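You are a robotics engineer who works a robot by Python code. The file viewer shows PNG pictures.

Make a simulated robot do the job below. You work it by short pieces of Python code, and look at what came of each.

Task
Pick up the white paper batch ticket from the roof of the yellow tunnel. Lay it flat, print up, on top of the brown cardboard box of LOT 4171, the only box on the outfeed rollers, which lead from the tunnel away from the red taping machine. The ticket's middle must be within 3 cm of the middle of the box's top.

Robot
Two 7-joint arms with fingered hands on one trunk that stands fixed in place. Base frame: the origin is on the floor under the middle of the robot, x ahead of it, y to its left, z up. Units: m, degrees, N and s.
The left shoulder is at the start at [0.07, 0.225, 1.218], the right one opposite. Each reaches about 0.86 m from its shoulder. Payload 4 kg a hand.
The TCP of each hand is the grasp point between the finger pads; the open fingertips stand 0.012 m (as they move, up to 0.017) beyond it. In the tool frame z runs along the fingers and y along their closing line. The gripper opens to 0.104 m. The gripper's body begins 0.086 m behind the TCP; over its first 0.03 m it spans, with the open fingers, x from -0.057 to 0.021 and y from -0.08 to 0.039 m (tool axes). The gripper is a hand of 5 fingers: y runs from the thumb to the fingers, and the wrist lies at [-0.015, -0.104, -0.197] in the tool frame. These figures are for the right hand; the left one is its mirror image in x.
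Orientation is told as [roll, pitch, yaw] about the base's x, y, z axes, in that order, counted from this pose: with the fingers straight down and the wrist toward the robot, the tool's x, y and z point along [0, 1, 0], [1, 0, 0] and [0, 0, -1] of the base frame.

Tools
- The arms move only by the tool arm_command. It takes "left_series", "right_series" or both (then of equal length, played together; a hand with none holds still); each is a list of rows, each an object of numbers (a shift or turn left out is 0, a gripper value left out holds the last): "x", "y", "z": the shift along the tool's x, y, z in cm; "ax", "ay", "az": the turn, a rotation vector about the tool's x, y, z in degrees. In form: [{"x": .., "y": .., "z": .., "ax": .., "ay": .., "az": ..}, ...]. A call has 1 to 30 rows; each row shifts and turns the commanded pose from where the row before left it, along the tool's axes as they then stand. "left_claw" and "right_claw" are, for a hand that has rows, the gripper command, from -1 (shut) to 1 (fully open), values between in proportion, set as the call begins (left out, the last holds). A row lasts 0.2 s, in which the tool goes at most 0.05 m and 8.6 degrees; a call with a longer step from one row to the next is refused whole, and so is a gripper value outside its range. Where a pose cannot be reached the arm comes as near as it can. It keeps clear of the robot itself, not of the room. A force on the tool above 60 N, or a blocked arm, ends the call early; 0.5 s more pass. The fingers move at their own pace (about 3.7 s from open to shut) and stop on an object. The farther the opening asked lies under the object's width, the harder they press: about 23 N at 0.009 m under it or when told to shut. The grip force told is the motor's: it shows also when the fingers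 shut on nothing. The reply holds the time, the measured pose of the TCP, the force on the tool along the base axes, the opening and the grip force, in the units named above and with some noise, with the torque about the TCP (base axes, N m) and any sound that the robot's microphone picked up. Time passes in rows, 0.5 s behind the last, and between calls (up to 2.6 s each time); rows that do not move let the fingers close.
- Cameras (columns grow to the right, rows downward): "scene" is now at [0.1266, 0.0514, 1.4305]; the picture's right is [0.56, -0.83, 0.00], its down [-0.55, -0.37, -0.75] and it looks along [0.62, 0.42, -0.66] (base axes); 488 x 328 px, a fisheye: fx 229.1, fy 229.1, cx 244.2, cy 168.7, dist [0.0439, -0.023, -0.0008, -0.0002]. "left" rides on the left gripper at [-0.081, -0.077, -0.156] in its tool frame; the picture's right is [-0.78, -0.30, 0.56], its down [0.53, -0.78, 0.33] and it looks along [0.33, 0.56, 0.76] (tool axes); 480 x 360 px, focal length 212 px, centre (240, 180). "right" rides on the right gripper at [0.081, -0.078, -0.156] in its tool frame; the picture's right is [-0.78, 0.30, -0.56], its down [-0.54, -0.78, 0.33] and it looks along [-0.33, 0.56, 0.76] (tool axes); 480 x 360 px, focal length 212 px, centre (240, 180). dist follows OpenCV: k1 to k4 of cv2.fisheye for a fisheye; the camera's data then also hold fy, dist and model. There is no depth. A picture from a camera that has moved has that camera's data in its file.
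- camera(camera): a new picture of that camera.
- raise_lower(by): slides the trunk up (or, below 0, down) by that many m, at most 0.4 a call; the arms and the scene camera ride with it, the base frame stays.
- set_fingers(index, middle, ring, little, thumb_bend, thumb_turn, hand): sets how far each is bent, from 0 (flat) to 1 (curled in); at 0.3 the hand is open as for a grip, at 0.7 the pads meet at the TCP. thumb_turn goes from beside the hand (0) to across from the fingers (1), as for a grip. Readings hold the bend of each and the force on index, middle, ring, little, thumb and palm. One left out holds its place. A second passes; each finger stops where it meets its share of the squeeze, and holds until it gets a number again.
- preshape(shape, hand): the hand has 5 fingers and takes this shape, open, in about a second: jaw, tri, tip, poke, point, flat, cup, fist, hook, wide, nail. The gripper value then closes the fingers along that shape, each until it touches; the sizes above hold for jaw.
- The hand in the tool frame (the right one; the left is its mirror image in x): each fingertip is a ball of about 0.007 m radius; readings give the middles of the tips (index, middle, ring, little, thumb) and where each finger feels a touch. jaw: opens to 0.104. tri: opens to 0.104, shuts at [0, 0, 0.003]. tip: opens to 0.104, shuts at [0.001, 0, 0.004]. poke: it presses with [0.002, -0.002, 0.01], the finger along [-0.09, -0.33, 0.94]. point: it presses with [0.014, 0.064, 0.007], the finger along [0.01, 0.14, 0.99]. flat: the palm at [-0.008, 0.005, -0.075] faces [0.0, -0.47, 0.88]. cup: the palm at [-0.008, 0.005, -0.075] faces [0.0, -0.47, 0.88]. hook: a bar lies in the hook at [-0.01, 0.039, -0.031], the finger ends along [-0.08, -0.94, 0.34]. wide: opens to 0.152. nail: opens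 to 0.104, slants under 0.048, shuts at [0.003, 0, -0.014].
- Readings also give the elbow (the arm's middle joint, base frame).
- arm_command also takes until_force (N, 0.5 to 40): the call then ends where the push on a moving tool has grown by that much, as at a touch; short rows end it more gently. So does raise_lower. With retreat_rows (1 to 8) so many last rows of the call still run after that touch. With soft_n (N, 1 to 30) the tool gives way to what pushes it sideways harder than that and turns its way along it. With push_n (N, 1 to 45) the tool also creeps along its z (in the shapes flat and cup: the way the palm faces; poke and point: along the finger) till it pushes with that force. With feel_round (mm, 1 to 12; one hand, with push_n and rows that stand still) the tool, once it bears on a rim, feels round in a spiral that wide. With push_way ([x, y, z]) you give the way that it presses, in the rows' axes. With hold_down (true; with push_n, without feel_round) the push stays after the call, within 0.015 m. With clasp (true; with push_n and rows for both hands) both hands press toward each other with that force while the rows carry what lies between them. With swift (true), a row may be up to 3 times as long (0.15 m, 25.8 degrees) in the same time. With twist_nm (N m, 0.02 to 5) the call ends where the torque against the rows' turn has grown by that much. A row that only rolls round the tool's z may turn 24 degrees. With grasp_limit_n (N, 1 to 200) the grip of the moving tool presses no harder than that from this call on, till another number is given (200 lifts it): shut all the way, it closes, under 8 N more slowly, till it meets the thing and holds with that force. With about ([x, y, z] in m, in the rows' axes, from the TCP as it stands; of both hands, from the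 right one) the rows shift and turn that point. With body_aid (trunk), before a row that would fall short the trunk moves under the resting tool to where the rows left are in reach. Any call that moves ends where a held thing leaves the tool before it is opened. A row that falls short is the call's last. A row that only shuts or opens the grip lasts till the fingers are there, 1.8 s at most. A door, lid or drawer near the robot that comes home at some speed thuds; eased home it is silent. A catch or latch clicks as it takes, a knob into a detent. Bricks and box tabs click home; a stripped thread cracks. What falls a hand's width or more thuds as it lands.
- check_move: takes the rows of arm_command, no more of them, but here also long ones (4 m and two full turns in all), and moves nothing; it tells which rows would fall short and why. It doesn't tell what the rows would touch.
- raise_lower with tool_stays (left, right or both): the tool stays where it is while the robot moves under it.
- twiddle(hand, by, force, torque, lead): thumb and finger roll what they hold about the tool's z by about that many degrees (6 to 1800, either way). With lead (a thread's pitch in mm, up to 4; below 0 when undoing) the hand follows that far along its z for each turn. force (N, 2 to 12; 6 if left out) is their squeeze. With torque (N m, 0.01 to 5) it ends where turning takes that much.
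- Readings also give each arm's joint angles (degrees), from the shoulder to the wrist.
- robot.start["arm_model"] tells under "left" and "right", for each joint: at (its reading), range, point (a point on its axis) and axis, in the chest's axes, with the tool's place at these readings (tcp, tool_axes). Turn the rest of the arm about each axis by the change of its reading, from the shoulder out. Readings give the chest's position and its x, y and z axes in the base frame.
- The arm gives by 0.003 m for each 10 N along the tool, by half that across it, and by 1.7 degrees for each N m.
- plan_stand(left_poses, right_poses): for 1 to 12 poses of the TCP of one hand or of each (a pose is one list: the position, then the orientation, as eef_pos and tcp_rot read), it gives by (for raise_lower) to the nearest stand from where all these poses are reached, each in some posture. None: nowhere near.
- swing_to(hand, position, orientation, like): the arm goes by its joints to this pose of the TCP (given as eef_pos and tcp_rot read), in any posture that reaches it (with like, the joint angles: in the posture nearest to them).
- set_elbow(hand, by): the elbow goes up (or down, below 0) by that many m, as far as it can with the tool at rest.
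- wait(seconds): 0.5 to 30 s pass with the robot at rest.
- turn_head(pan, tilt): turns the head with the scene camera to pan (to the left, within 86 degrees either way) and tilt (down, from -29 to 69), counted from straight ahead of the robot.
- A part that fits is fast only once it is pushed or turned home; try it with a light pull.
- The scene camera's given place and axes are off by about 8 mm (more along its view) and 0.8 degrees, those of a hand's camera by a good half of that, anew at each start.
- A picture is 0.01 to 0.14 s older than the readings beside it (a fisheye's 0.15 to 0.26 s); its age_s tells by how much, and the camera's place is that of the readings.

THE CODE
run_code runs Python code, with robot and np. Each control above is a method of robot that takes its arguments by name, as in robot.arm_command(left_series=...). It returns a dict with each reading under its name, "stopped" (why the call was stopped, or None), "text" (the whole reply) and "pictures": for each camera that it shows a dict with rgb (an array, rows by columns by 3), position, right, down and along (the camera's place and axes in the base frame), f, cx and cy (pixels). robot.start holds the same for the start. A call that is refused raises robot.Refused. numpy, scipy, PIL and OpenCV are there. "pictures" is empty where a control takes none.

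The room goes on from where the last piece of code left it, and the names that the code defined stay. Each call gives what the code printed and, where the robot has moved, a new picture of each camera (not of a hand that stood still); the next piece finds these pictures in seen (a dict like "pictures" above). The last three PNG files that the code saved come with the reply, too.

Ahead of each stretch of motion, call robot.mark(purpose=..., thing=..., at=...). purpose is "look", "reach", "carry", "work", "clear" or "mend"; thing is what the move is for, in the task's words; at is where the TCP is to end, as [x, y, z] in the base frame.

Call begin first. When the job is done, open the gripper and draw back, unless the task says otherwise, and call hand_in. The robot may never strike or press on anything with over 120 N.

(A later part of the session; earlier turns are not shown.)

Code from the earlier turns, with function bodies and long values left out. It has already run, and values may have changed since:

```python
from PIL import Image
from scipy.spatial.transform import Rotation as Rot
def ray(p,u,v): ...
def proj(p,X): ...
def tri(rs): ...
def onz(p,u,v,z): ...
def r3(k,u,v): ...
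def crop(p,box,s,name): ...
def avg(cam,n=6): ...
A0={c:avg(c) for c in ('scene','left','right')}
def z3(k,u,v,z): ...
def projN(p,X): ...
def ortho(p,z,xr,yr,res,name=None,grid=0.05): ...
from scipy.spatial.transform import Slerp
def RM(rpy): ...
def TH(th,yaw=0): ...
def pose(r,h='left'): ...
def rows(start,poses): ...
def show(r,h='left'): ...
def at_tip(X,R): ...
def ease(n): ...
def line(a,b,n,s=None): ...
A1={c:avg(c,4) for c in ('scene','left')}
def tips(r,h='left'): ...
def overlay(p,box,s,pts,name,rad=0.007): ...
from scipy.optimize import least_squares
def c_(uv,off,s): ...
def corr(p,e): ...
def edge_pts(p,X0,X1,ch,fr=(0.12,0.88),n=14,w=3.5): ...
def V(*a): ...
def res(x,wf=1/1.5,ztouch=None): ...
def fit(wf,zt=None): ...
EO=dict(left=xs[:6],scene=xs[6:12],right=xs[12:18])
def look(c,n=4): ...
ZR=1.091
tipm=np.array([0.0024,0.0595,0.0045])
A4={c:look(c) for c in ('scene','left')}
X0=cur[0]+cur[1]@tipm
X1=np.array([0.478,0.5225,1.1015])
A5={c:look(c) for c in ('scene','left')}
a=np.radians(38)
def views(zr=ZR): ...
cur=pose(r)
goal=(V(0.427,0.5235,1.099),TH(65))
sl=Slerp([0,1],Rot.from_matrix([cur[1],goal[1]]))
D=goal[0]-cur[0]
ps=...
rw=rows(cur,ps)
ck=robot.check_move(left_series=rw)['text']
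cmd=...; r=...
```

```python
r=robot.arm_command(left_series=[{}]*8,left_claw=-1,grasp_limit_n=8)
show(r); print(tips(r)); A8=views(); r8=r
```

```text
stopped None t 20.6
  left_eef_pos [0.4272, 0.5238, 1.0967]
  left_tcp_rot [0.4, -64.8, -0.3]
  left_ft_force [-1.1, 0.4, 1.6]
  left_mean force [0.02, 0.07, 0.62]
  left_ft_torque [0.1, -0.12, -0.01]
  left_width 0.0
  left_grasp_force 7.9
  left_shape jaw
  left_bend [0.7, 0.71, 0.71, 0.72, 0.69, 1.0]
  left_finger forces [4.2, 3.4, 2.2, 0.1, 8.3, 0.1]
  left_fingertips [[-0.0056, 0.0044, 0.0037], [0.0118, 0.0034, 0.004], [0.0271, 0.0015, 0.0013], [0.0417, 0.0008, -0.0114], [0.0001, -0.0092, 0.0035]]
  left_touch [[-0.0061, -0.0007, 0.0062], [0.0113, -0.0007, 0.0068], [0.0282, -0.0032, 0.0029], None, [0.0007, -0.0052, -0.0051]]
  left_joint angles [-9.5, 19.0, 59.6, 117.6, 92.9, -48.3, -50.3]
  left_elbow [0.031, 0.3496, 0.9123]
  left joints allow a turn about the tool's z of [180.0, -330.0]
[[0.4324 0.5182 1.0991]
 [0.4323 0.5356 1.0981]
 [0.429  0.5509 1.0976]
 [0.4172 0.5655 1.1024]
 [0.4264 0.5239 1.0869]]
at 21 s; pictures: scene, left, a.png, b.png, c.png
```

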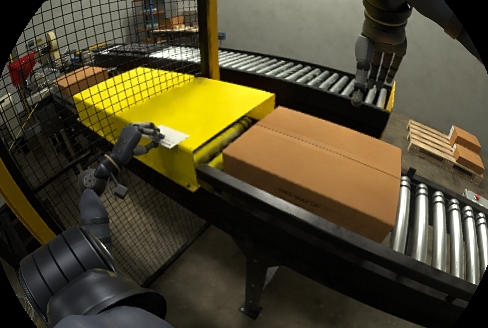

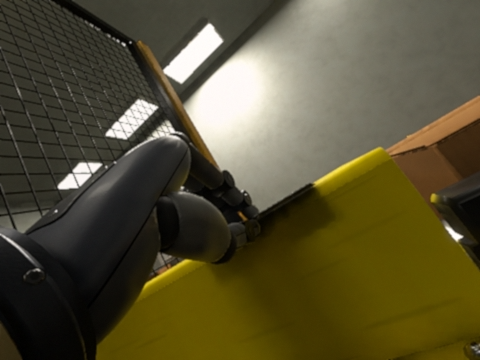

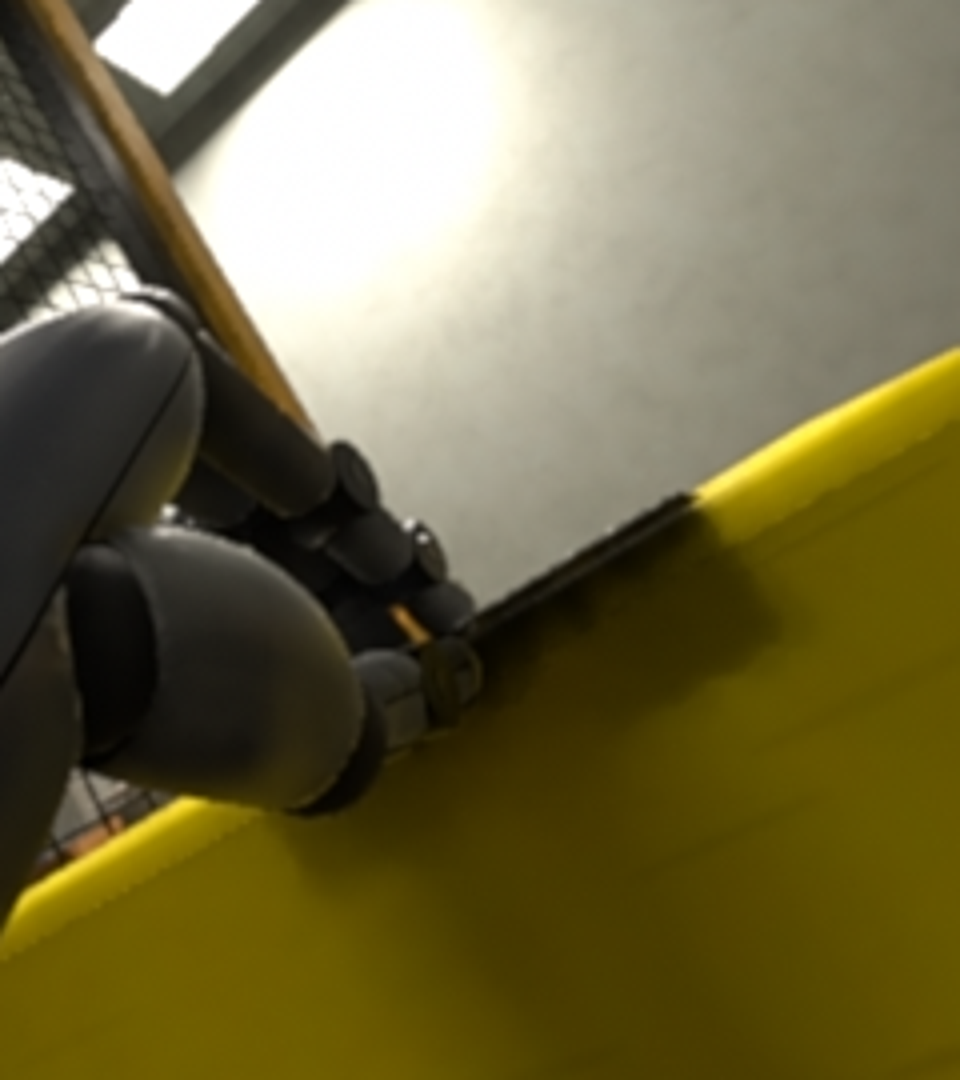

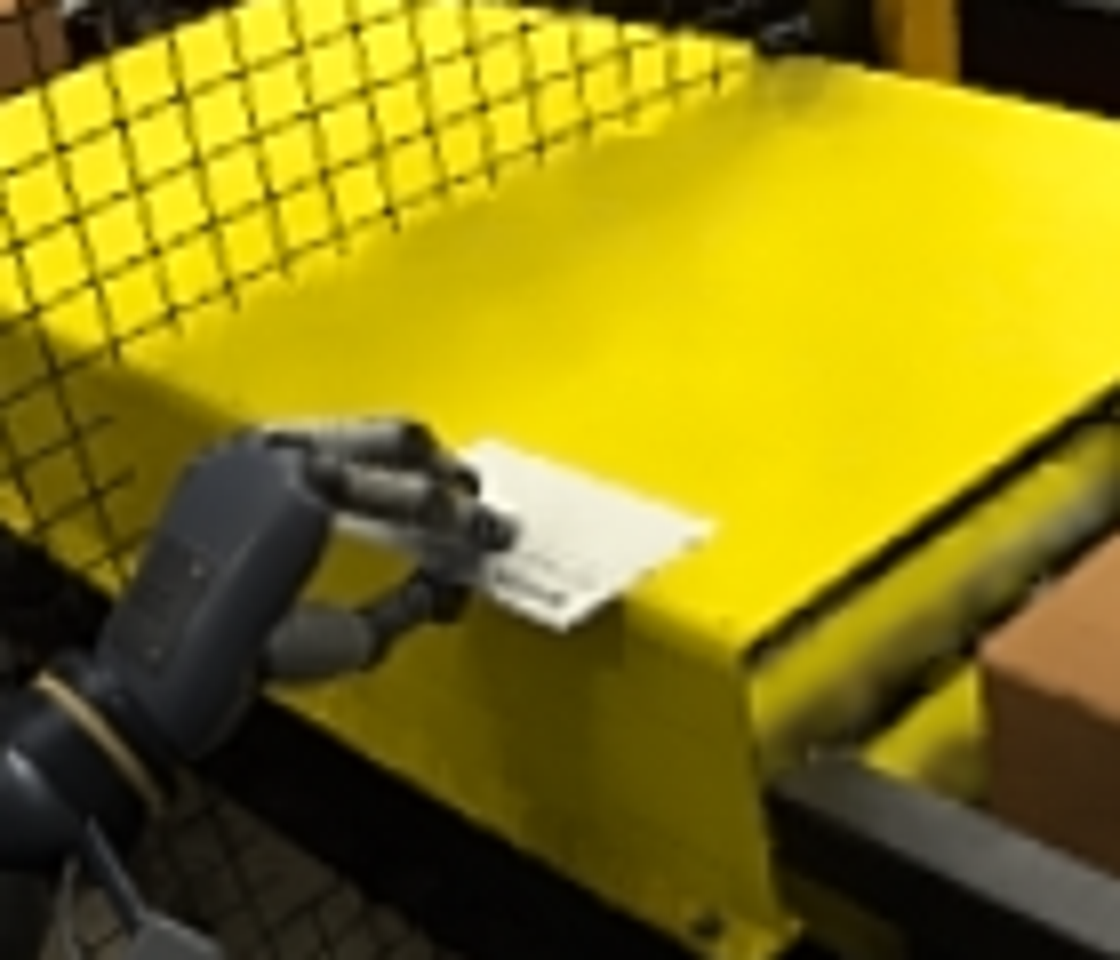

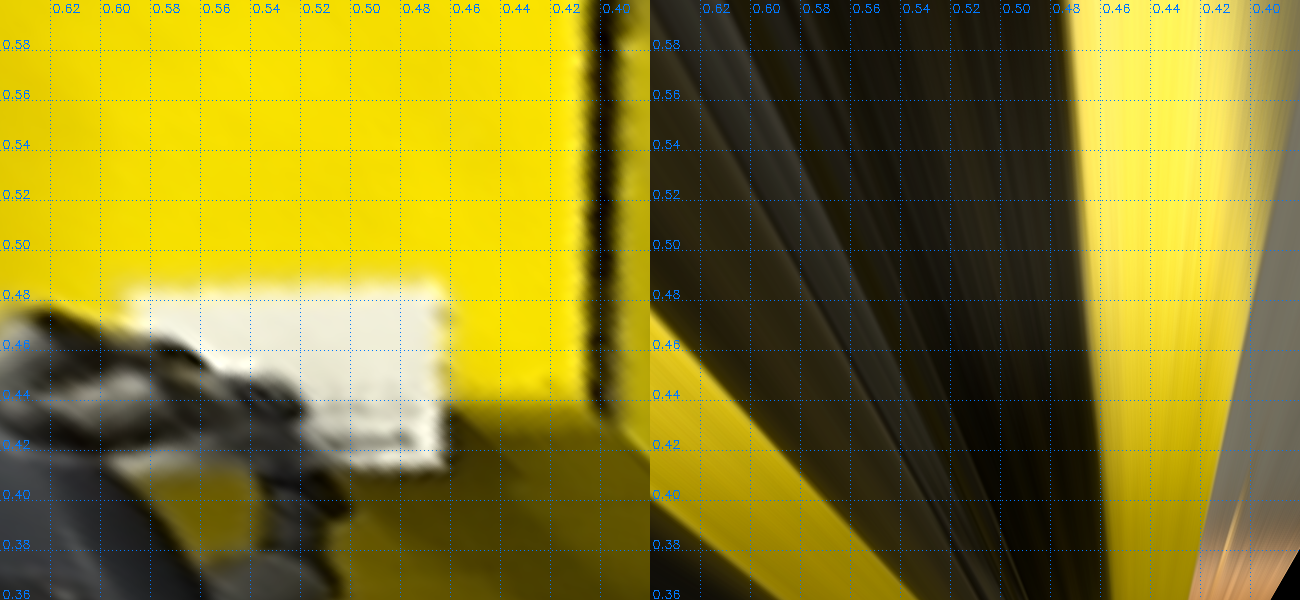

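```python
def bez(Pc,s):
    out=[]
    for u in s:
        Q=[np.array(p,float) for p in Pc]
        while len(Q)>1: Q=[a+(b-a)*u for a,b in zip(Q,Q[1:])]
        out.append(Q[0])
    return out
s=ease(8); sl=Slerp([0,1],Rot.from_matrix([cmd[1],TH(55)]))
ps=list(zip(bez([cmd[0],cmd[0]+[0,0,.05],[.44,.51,1.18],[.48,.46,1.19]],s),[sl(u*u).as_matrix() for u in s]))
robot.mark(purpose='carry',thing='white paper batch ticket',at=[0.665,0.134,1.11])
r=robot.arm_command(left_series=rows(cmd,ps)); cmd=ps[-1]
show(r); print(tips(r)); r9=r
A9={c:look(c) for c in ('scene','left')}
crop(A9['left'],(140,60,380,330),4,'a.png'); crop(A9['scene'],(120,50,260,170),8,'b.png')
```

```text
stopped None t 22.9
  left_eef_pos [0.4802, 0.459, 1.1859]
  left_tcp_rot [-0.2, -54.4, 0.2]
  left_ft_force [-1.2, 0.0, 0.8]
  left_ft_torque [-0.01, 0.0, 0.0]
  left_width 0.0
  left_grasp_force 8.0
  left_shape jaw
  left_bend [0.7, 0.71, 0.72, 0.72, 0.7, 1.0]
  left_finger forces [5.0, 1.7, 0.9, 0.1, 7.5, 0.0]
  left_fingertips [[-0.0056, 0.0044, 0.0037], [0.0116, 0.0015, 0.0041], [0.0276, 0.0008, 0.0004], [0.0417, 0.0008, -0.0114], [0.0006, -0.0084, 0.0028]]
  left_touch [[-0.0074, -0.0007, 0.0043], [0.0112, -0.0036, 0.0026], [0.0275, -0.0044, -0.0005], None, [0.001, -0.002, 0.0032]]
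  left_joint angles [-1.9, 38.4, 46.1, 128.7, 59.1, -53.9, -3.6]
  left_elbow [0.0772, 0.4405, 0.9691]
  left joints allow a turn about the tool's z of [210.0, -290.0]
[[0.4858 0.4534 1.1873]
 [0.4844 0.4706 1.1847]
 [0.481  0.4866 1.1863]
 [0.4714 0.5007 1.1931]
 [0.4776 0.4596 1.1774]]
at 23 s; pictures: scene, left, a.png, b.png
```

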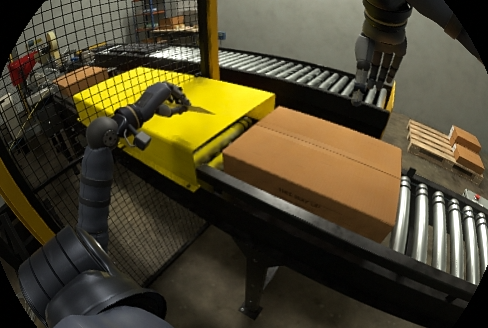

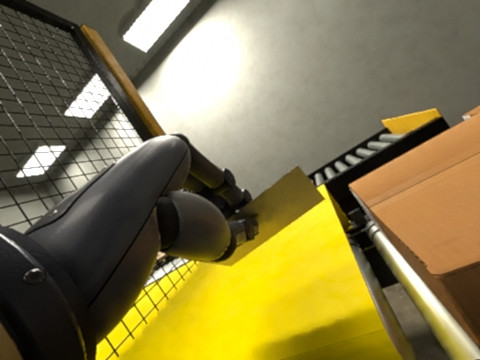

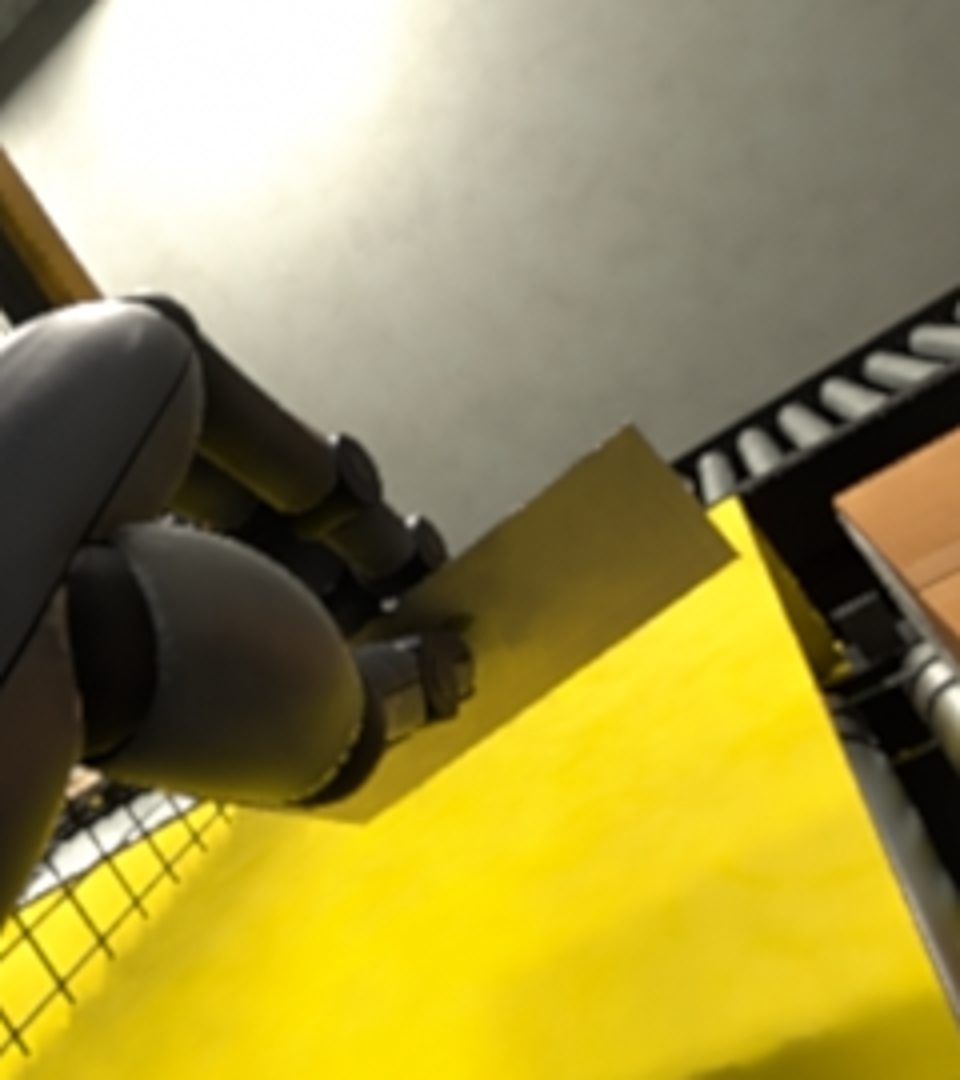

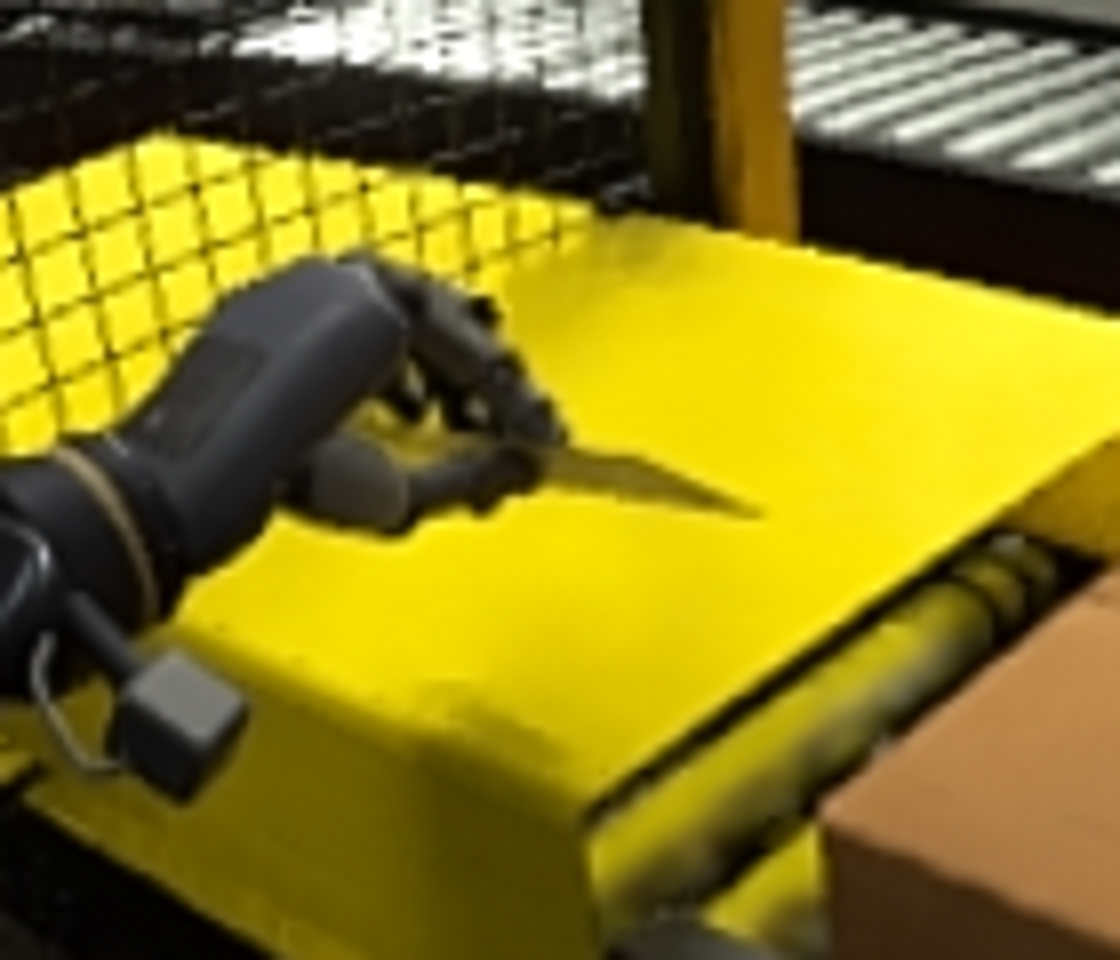

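```python
W,Lx=0.128,0.0765
cor=np.array([[-W/2,0,-Lx/2],[-W/2,0,Lx/2],[W/2,0,Lx/2],[W/2,0,-Lx/2]])
obs=[('left',0,c_((632,422),(140,60),4)),('left',1,c_((741,555),(140,60),4)),('left',2,c_((362,825),(140,60),4)),('scene',0,c_((635,455),(120,50),8)),('scene',1,c_((772,518),(120,50),8))]
p9,R9=pose(r9)
def ct(x): return x[:3]+cor@Rot.from_rotvec(x[3:]).as_matrix().T
f=lambda x: np.concatenate([proj(A9[c],p9+R9@ct(x)[i])-uv for c,i,uv in obs])
s_=least_squares(f,[0,0,.02,0,0,0]); TK=s_.x; print(TK[:3],np.degrees(TK[3:]),s_.fun); print(ct(TK)); print(p9+ct(TK)@R9.T)
# rail end corner (near, top)
L0=corr(A0['left'],EO['left']);L1=corr(A1['left'],EO['left']);S0=corr(A0['scene'],EO['scene'])
print('rail',tri([ray(L0,*c_((1255,660),(220,120),9)),ray(L1,*c_((1232,675),(0,0),3)),ray(A4['left'],*c_((858,290),(140,60),4))]))
print('box',tri([ray(L0,*c_((1061,448),(0,0),3)),ray(L1,*c_((1195,415),(0,0),3)),ray(A4['left'],*c_((865,68),(140,60),4)),ray(S0,*c_((668,458),(0,0),3))]))
for th,zz in ((45,1.14),(35,1.15),(25,1.15)):
    print(th,robot.check_move(left_series=rows(cmd,[(V(.665,.134,zz),TH(th))]))['text'])
```

```text
[ 0.0029 -0.0004  0.0203] [ 2.4715  1.3544 -7.1732] [ 0.0243  0.23    0.4769 -0.0616 -0.2286  0.0819  0.0292 -0.5432 -0.1102
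 -0.7153]
[[-0.0613  0.0093 -0.0163]
 [-0.0597  0.0059  0.0601]
 [ 0.0672 -0.01    0.0568]
 [ 0.0656 -0.0066 -0.0196]]
[[0.4724 0.3977 1.203 ]
 [0.5326 0.3992 1.1558]
 [0.5205 0.5262 1.1445]
 [0.4603 0.5246 1.1918]]
rail (array([0.4312, 0.3988, 1.0582]), [0.0038, 0.0011, 0.0032])
box (array([0.5025, 0.3604, 1.0662]), [0.0013, 0.001, 0.002, 0.0015])
45 every row is in reach
left fingertips at the last pose, as now bent (base frame): [[0.671, 0.129, 1.135], [0.669, 0.147, 1.133], [0.666, 0.163, 1.136], [0.657, 0.177, 1.144], [0.661, 0.135, 1.127]]
35 every row is in reach
left fingertips at the last pose, as now bent (base frame): [[0.671, 0.129, 1.144], [0.669, 0.147, 1.143], [0.666, 0.163, 1.145], [0.659, 0.177, 1.155], [0.66, 0.135, 1.138]]
25 every row is in reach
left fingertips at the last pose, as now bent (base frame): [[0.67, 0.129, 1.143], [0.668, 0.147, 1.142], [0.666, 0.163, 1.145], [0.661, 0.177, 1.156], [0.659, 0.135, 1.139]]
at 23 s; pictures: scene
```

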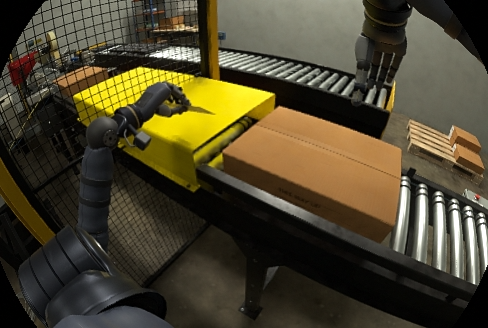

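```python
print('rail near',tri([ray(L0,*c_((1255,660),(220,120),9)),ray(L1,*c_((1232,675),(0,0),3)),ray(S0,*c_((365,525),(170,130),14))]))
print('rail far',tri([ray(L0,*c_((1178,568),(220,120),9)),ray(L1,*c_((1172,605),(0,0),3)),ray(A4['left'],*c_((858,290),(140,60),4))]))
Rtk=Rot.from_rotvec(TK[3:]).as_matrix(); far_t=ct(TK)[1:3].mean(0)
Rg=TH(38)@Rtk.T; ZB=1.068
Pg=V(.716,.134,ZB)-Rg@far_t; print(Pg, Pg+Rg@V(.015,-.104,-.197))
s=ease(16); sl=Slerp([0,1],Rot.from_matrix([cmd[1],Rg]))
ps=list(zip(bez([cmd[0],[.53,.34,1.2],Pg+[-.04,.02,.075],Pg+[0,0,.02]],s),[sl(u).as_matrix() for u in s]))
rw=rows(cmd,ps); print(max(np.linalg.norm([w['x'],w['y'],w['z']]) for w in rw)); ck=robot.check_move(left_series=rw); print(ck)
for q,Q in ps[1::2]: print(q,'wrist',q+Q@V(.015,-.104,-.197),'edge',q+Q@far_t)
```

```text
rail near (array([0.4327, 0.3961, 1.0452]), [0.0011, 0.001, 0.0002])
rail far (array([0.4591, 0.3964, 1.0394]), [0.0006, 0.0007, 0.0002])
[0.6793 0.1316 1.1136] [0.475  0.1646 1.1975]
4.32540268736835
{'stopped': None, 'text': 'every row is in reach\nleft fingertips at the last pose, as now bent (base frame): [[0.684, 0.126, 1.127], [0.685, 0.144, 1.127], [0.683, 0.16, 1.131], [0.677, 0.174, 1.141], [0.675, 0.133, 1.121]]', 'every row is in reach': '', 'left fingertips at the last pose, as now bent (base frame)': [[0.684, 0.126, 1.127], [0.685, 0.144, 1.127], [0.683, 0.16, 1.131], [0.677, 0.174, 1.141], [0.675, 0.133, 1.121]], 'pictures': {}}
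[0.4868 0.4442 1.1912] wrist [0.2661 0.4601 1.2214] edge [0.5331 0.4478 1.1554]
[0.5073 0.3996 1.193 ] wrist [0.2878 0.4178 1.2297] edge [0.5526 0.4031 1.156 ]
[0.5412 0.333  1.1924] wrist [0.3237 0.3544 1.2382] edge [0.585  0.3362 1.1536]
[0.5834 0.2583 1.1862] wrist [0.3687 0.283  1.2424] edge [0.6254 0.2611 1.1454]
[0.6246 0.1936 1.1734] wrist [0.4133 0.2216 1.2399] edge [0.6647 0.1963 1.1308]
[0.656  0.1524 1.1563] wrist [0.448  0.183  1.2316] edge [0.6944 0.1549 1.1121]
[0.6738 0.1351 1.1405] wrist [0.4684 0.1674 1.222 ] edge [0.711  0.1375 1.0952]
[0.6793 0.1316 1.1336] wrist [0.475  0.1646 1.2175] edge [0.716 0.134 1.088]
at 23 s; pictures: scene
```

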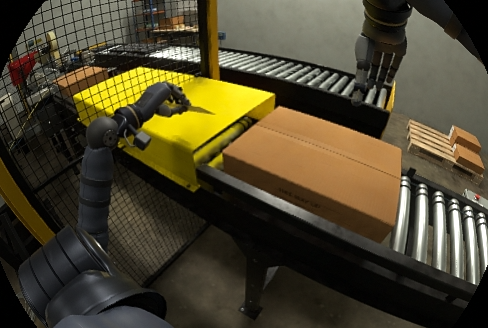

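```python
robot.mark(purpose='carry',thing='white paper batch ticket',at=[float(v) for v in Pg])
r=robot.arm_command(left_series=rw); cmd=ps[-1]
show(r); print(tips(r)); r10=r
def views2():
    A={c:look(c) for c in ('scene','left')}
    p,R=pose(r); C=p+ct(TK)@R.T; print(C)
    overlay(A['left'],(120,0,480,360),3,C,'a.png',rad=.002); overlay(A['scene'],(200,70,420,250),6,C,'b.png',rad=.002)
    Image.fromarray(np.hstack([ortho(A[c],ZB,(0.46,0.88),(-0.13,0.4),0.0008) for c in A])).save('c.png')
    return A
A10=views2()
```

```text
stopped None t 26.4
  left_eef_pos [0.6799, 0.1322, 1.1278]
  left_tcp_rot [4.4, -39.8, -8.9]
  left_ft_force [-0.5, -0.1, 0.0]
  left_ft_torque [0.01, 0.02, -0.02]
  left_width 0.0
  left_grasp_force 7.9
  left_shape jaw
  left_bend [0.7, 0.71, 0.72, 0.72, 0.7, 1.0]
  left_finger forces [5.4, 1.1, 1.1, 0.0, 7.4, 0.1]
  left_fingertips [[-0.0063, 0.0022, 0.0042], [0.011, 0.0025, 0.0041], [0.0285, 0.0006, 0.0008], [0.0417, 0.0008, -0.0114], [0.0006, -0.0084, 0.0028]]
  left_touch [[-0.0065, -0.0011, 0.0041], [0.0101, -0.0026, 0.0041], [0.0271, -0.0045, 0.0004], None, [0.0001, -0.003, 0.0034]]
  left_joint angles [42.5, 14.3, -23.3, 108.0, 2.8, -68.8, 21.4]
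  left_elbow [0.301, 0.2976, 0.9933]
  left joints allow a turn about the tool's z of [180.0, -70.0]
[[0.6836 0.1256 1.1256]
 [0.6856 0.1427 1.1269]
 [0.6839 0.1604 1.1293]
 [0.6776 0.1738 1.1395]
 [0.6754 0.1337 1.1203]]
[[0.67   0.0706 1.1426]
 [0.7167 0.0708 1.082 ]
 [0.7159 0.1988 1.0818]
 [0.6692 0.1986 1.1424]]
at 26 s; pictures: scene, left, a.png, b.png, c.png
```

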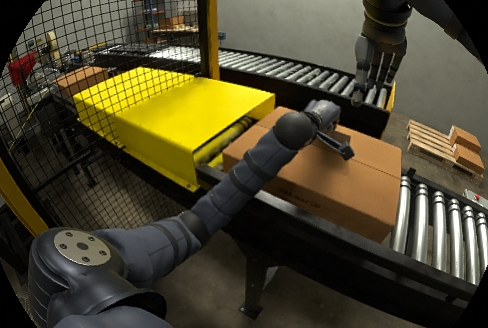

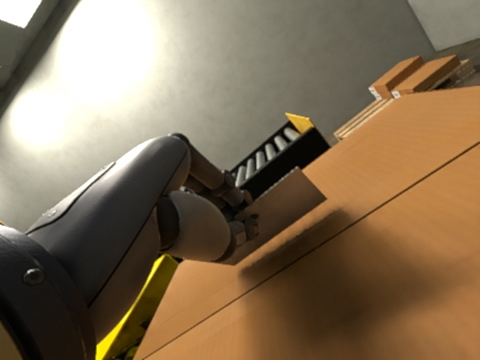

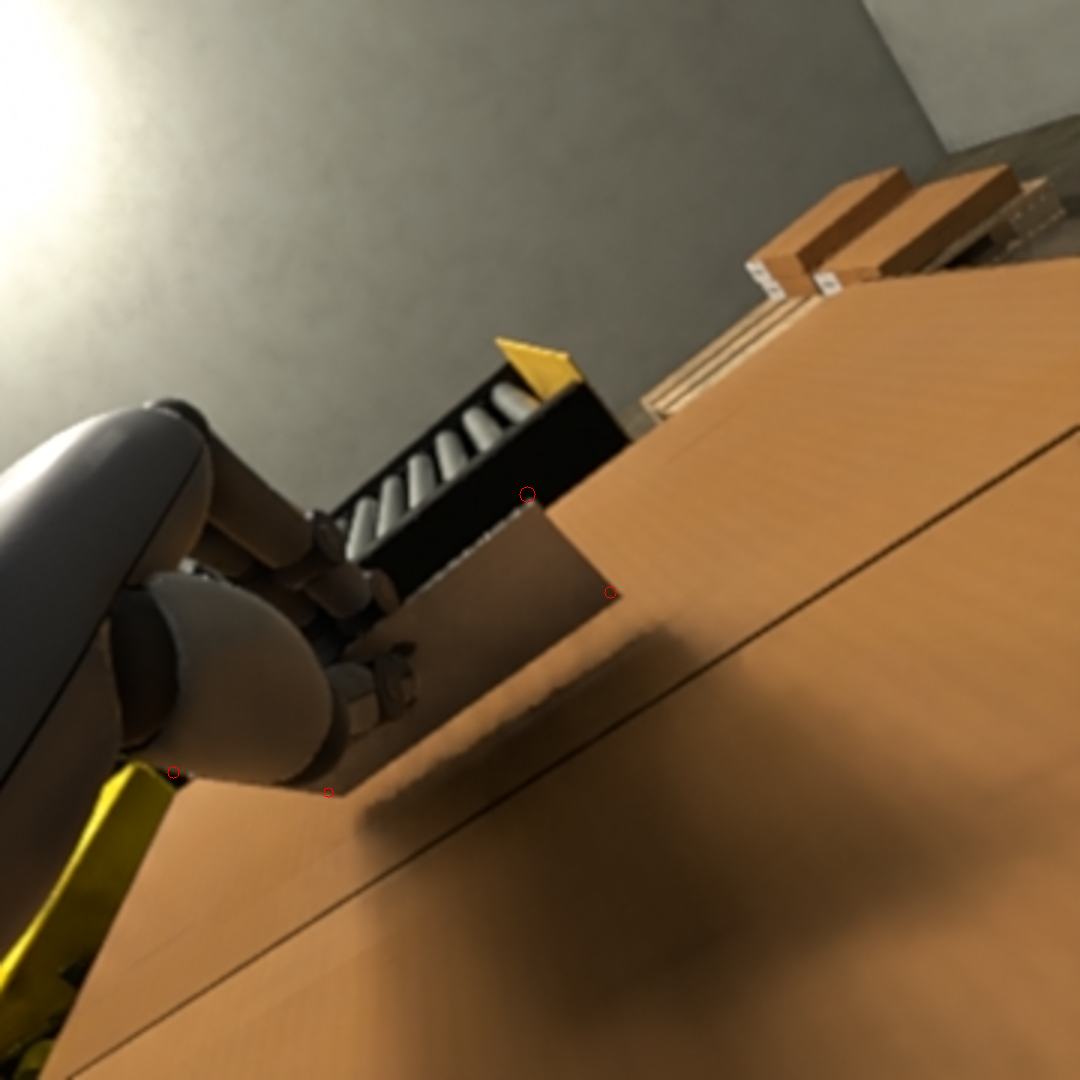

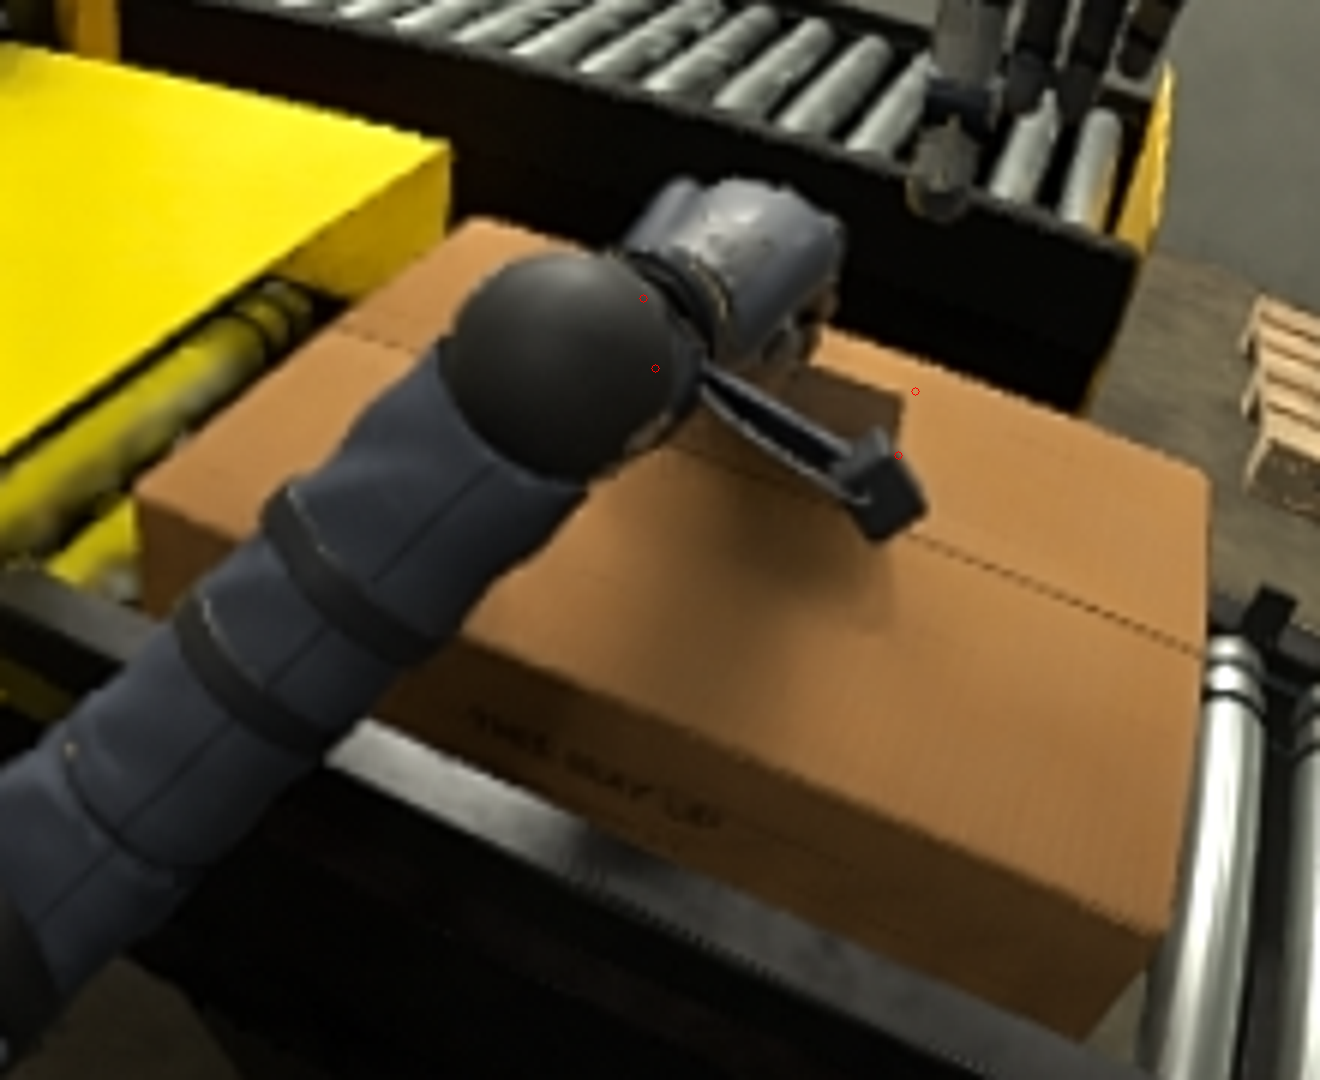

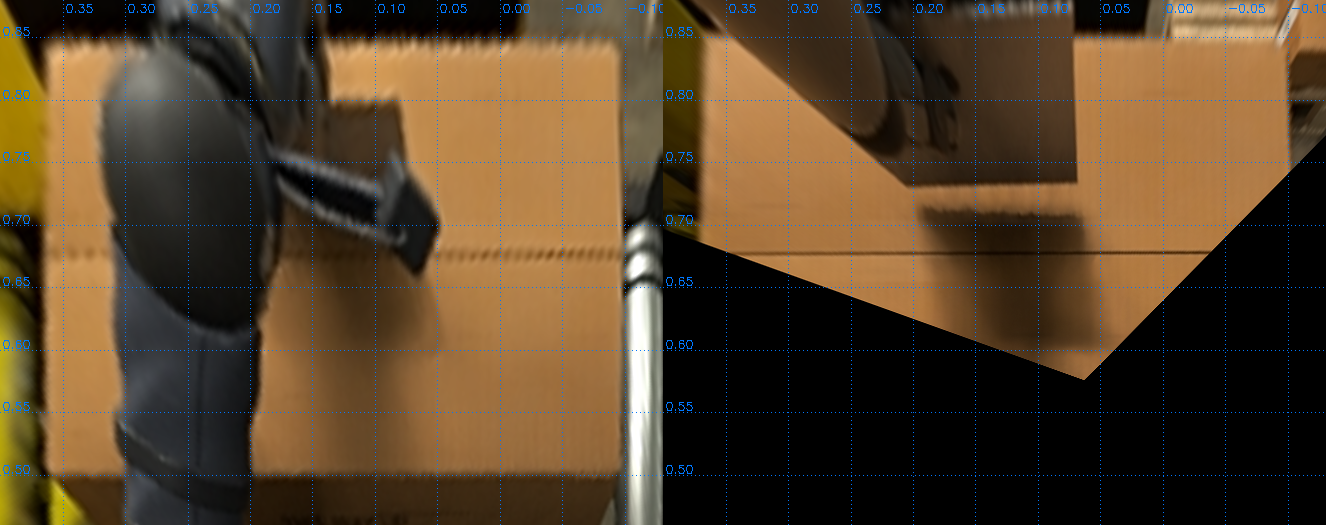

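```python
cur=pose(r)
ps=[(cur[0]+d,cur[1]) for d in [(0,0,-.004),(0,0,-.008),(0,0,-.011),(-.001,0,-.0125)]]
robot.mark(purpose='carry',thing='white paper batch ticket',at=[float(v) for v in ps[-1][0]])
r=robot.arm_command(left_series=rows(cur,ps)); cmd=ps[-1]
show(r)
pl=look('left'); crop(pl,(180,120,380,320),5,'d.png')
if r['stopped'] is None and np.linalg.norm(r['left_ft_force'])<5:
    robot.mark(purpose='clear',thing='white paper batch ticket',at=[float(v) for v in cmd[0]])
    r=robot.arm_command(left_series=[{}],left_claw=-0.55)
    show(r)
A11=views2()
```

```text
stopped None t 27.5
  left_eef_pos [0.6787, 0.1329, 1.1175]
  left_tcp_rot [4.4, -39.9, -9.0]
  left_ft_force [0.1, 0.7, 0.8]
  left_ft_torque [0.02, 0.02, 0.01]
  left_width 0.0
  left_grasp_force 8.4
  left_shape jaw
  left_bend [0.7, 0.71, 0.72, 0.72, 0.7, 1.0]
  left_finger forces [5.4, 1.3, 1.3, 0.0, 7.6, 0.0]
  left_fingertips [[-0.0063, 0.0022, 0.0042], [0.0109, 0.002, 0.0042], [0.0265, 0.0005, 0.0001], [0.0417, 0.0008, -0.0114], [0.0006, -0.0084, 0.0028]]
  left_touch [[-0.008, -0.0013, 0.0039], [0.0102, -0.0031, 0.0042], [0.026, -0.0052, -0.0006], None, [0.0012, -0.0032, 0.002]]
  left_joint angles [40.8, 14.5, -23.5, 108.1, 1.9, -67.2, 21.8]
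  left_elbow [0.2939, 0.3007, 0.9859]
  left joints allow a turn about the tool's z of [180.0, -60.0]
stopped None t 28.9
  left_eef_pos [0.6787, 0.1332, 1.1163]
  left_tcp_rot [4.4, -39.9, -9.0]
  left_ft_force [0.4, 0.9, 0.1]
  left_mean force [-0.31, 0.15, 0.4]
  left_ft_torque [0.02, -0.02, -0.01]
  left_width 0.0224
  left_grasp_force 0.0
  left_shape jaw
  left_bend [0.61, 0.61, 0.61, 0.61, 0.62, 1.0]
  left_finger forces [0.1, 0.0, 0.0, 0.0, 0.0, 0.0]
  left_fingertips [[-0.0055, 0.0196, 0.0039], [0.0108, 0.0187, 0.0042], [0.0268, 0.0187, 0.0], [0.0426, 0.0209, -0.0134], [0.0005, -0.0203, 0.0031]]
  left_joint angles [40.8, 14.5, -23.5, 108.0, 2.0, -67.1, 21.8]
  left_elbow [0.2939, 0.3007, 0.9859]
  left joints allow a turn about the tool's z of [180.0, -60.0]
[[0.6687 0.0716 1.1311]
 [0.7154 0.0717 1.0705]
 [0.7149 0.1997 1.0704]
 [0.6681 0.1996 1.1309]]
at 29 s; pictures: scene, left, a.png, b.png, c.png
```

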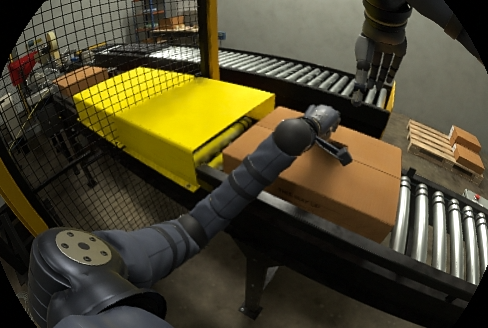

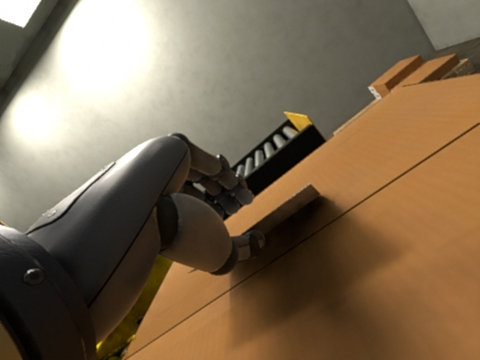

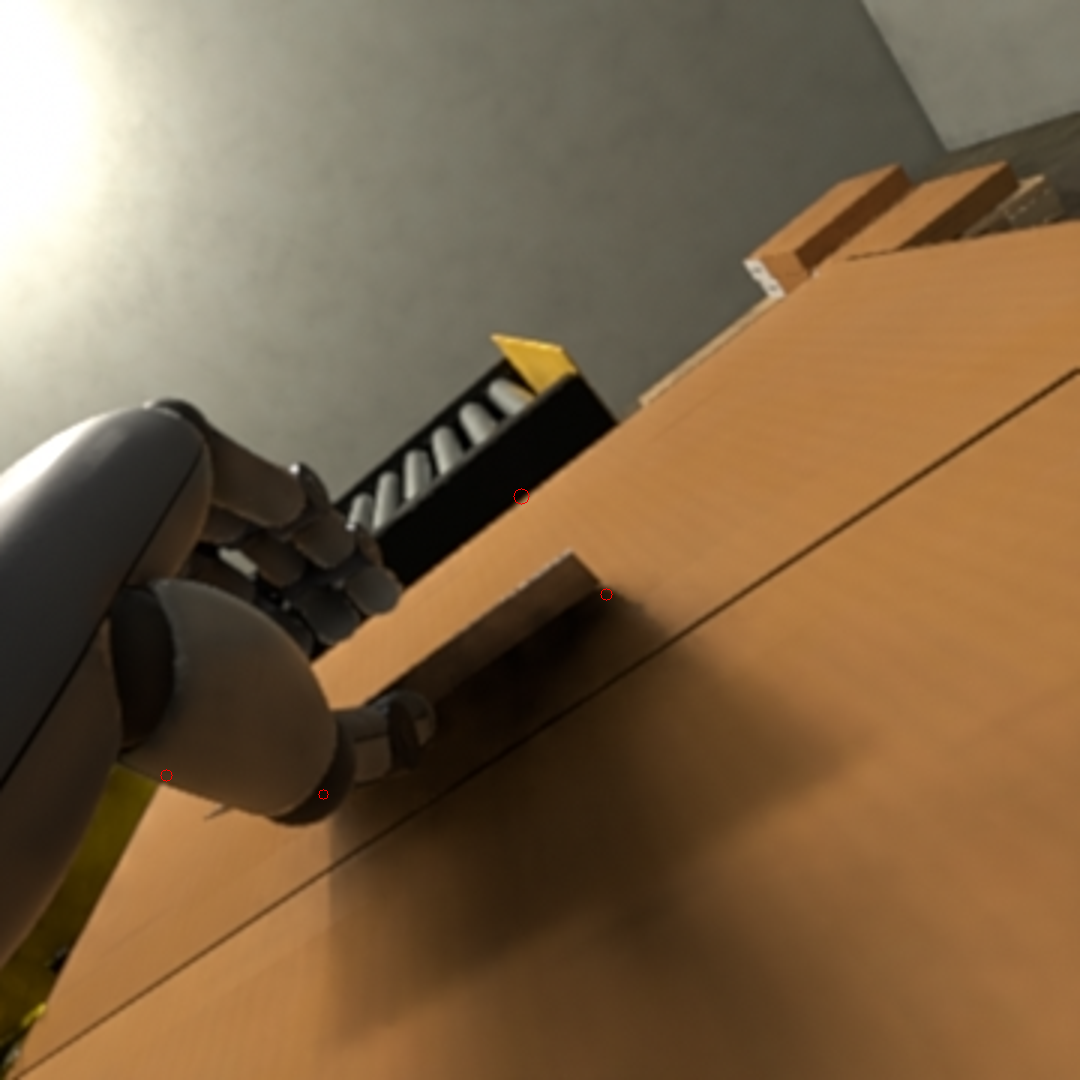

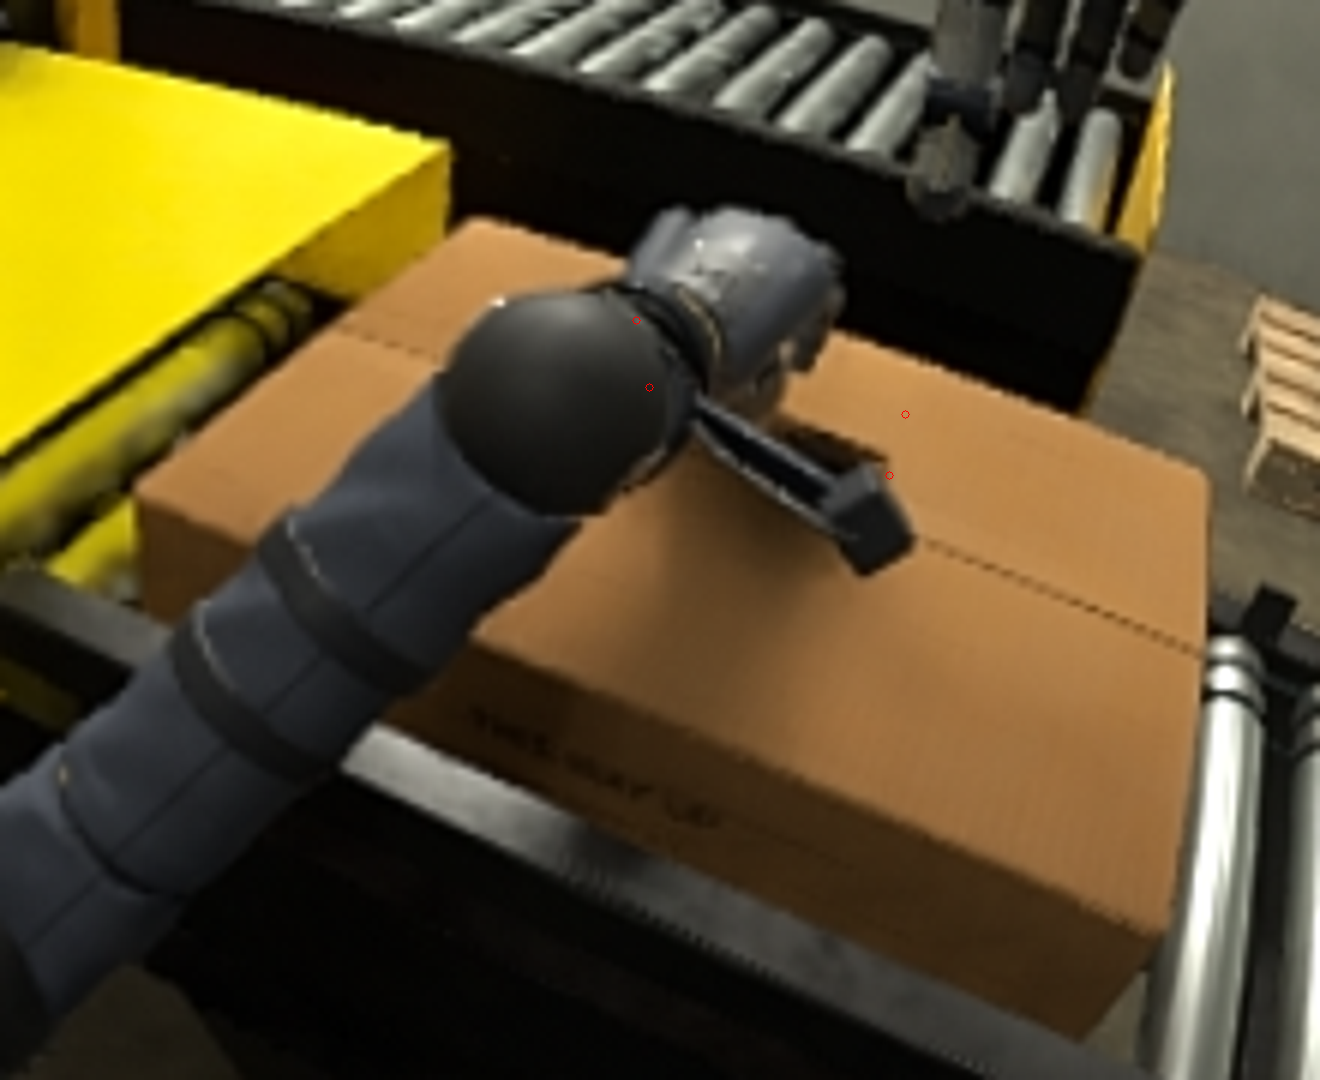

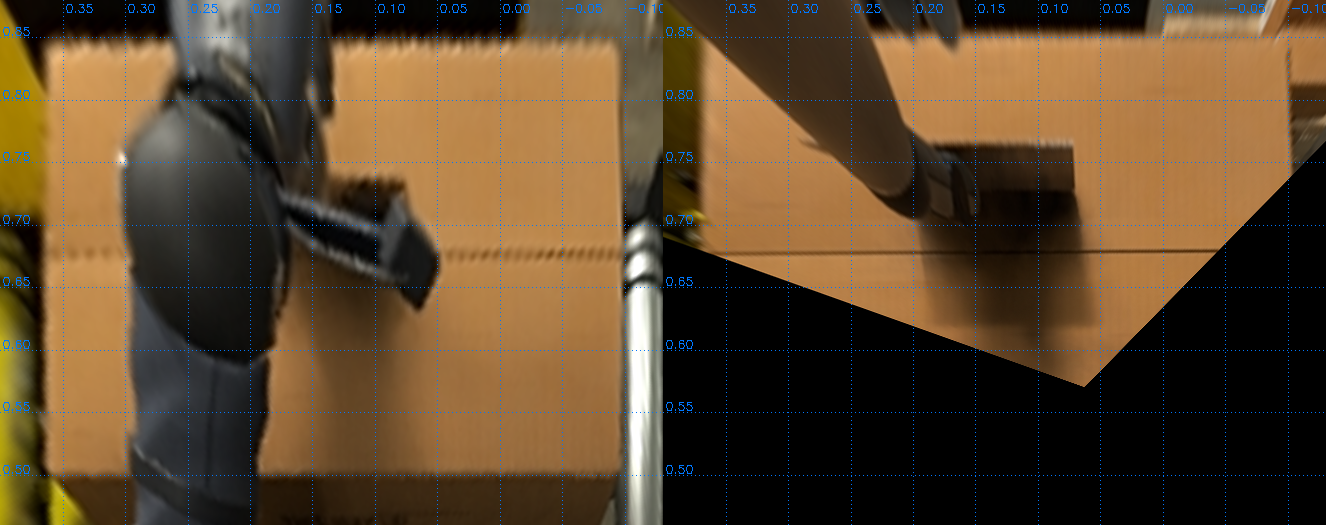

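```python
s=ease(8)
ps=[(q,cmd[1]) for q in bez([cmd[0],cmd[0]+[-.028,0,.006],cmd[0]+[-.05,0,.03]],s)]
robot.mark(purpose='clear',thing='white paper batch ticket',at=[float(v) for v in ps[-1][0]])
r=robot.arm_command(left_series=rows(cmd,ps)); cmd=ps[-1]
show(r); A12=views2()
```

```text
stopped None t 30.9
  left_eef_pos [0.6284, 0.1334, 1.1462]
  left_tcp_rot [4.4, -39.9, -9.0]
  left_ft_force [-0.3, -1.1, 0.2]
  left_ft_torque [0.02, 0.01, -0.01]
  left_width 0.0224
  left_grasp_force 0.1
  left_shape jaw
  left_bend [0.61, 0.61, 0.61, 0.61, 0.62, 1.0]
  left_finger forces [0.1, 0.0, 0.0, 0.0, 0.0, 0.1]
  left_fingertips [[-0.0055, 0.0196, 0.0039], [0.0108, 0.0187, 0.0042], [0.0268, 0.0187, 0.0], [0.0425, 0.0216, -0.0121], [0.0005, -0.0203, 0.0031]]
  left_joint angles [40.5, 15.1, -22.6, 119.2, 2.7, -77.8, 21.7]
  left_elbow [0.2901, 0.3026, 0.9846]
  left joints allow a turn about the tool's z of [170.0, -70.0]
[[0.6184 0.0718 1.161 ]
 [0.6651 0.0719 1.1004]
 [0.6646 0.1999 1.1003]
 [0.6178 0.1998 1.1608]]
at 31 s; pictures: scene, left, a.png, b.png, c.png
```

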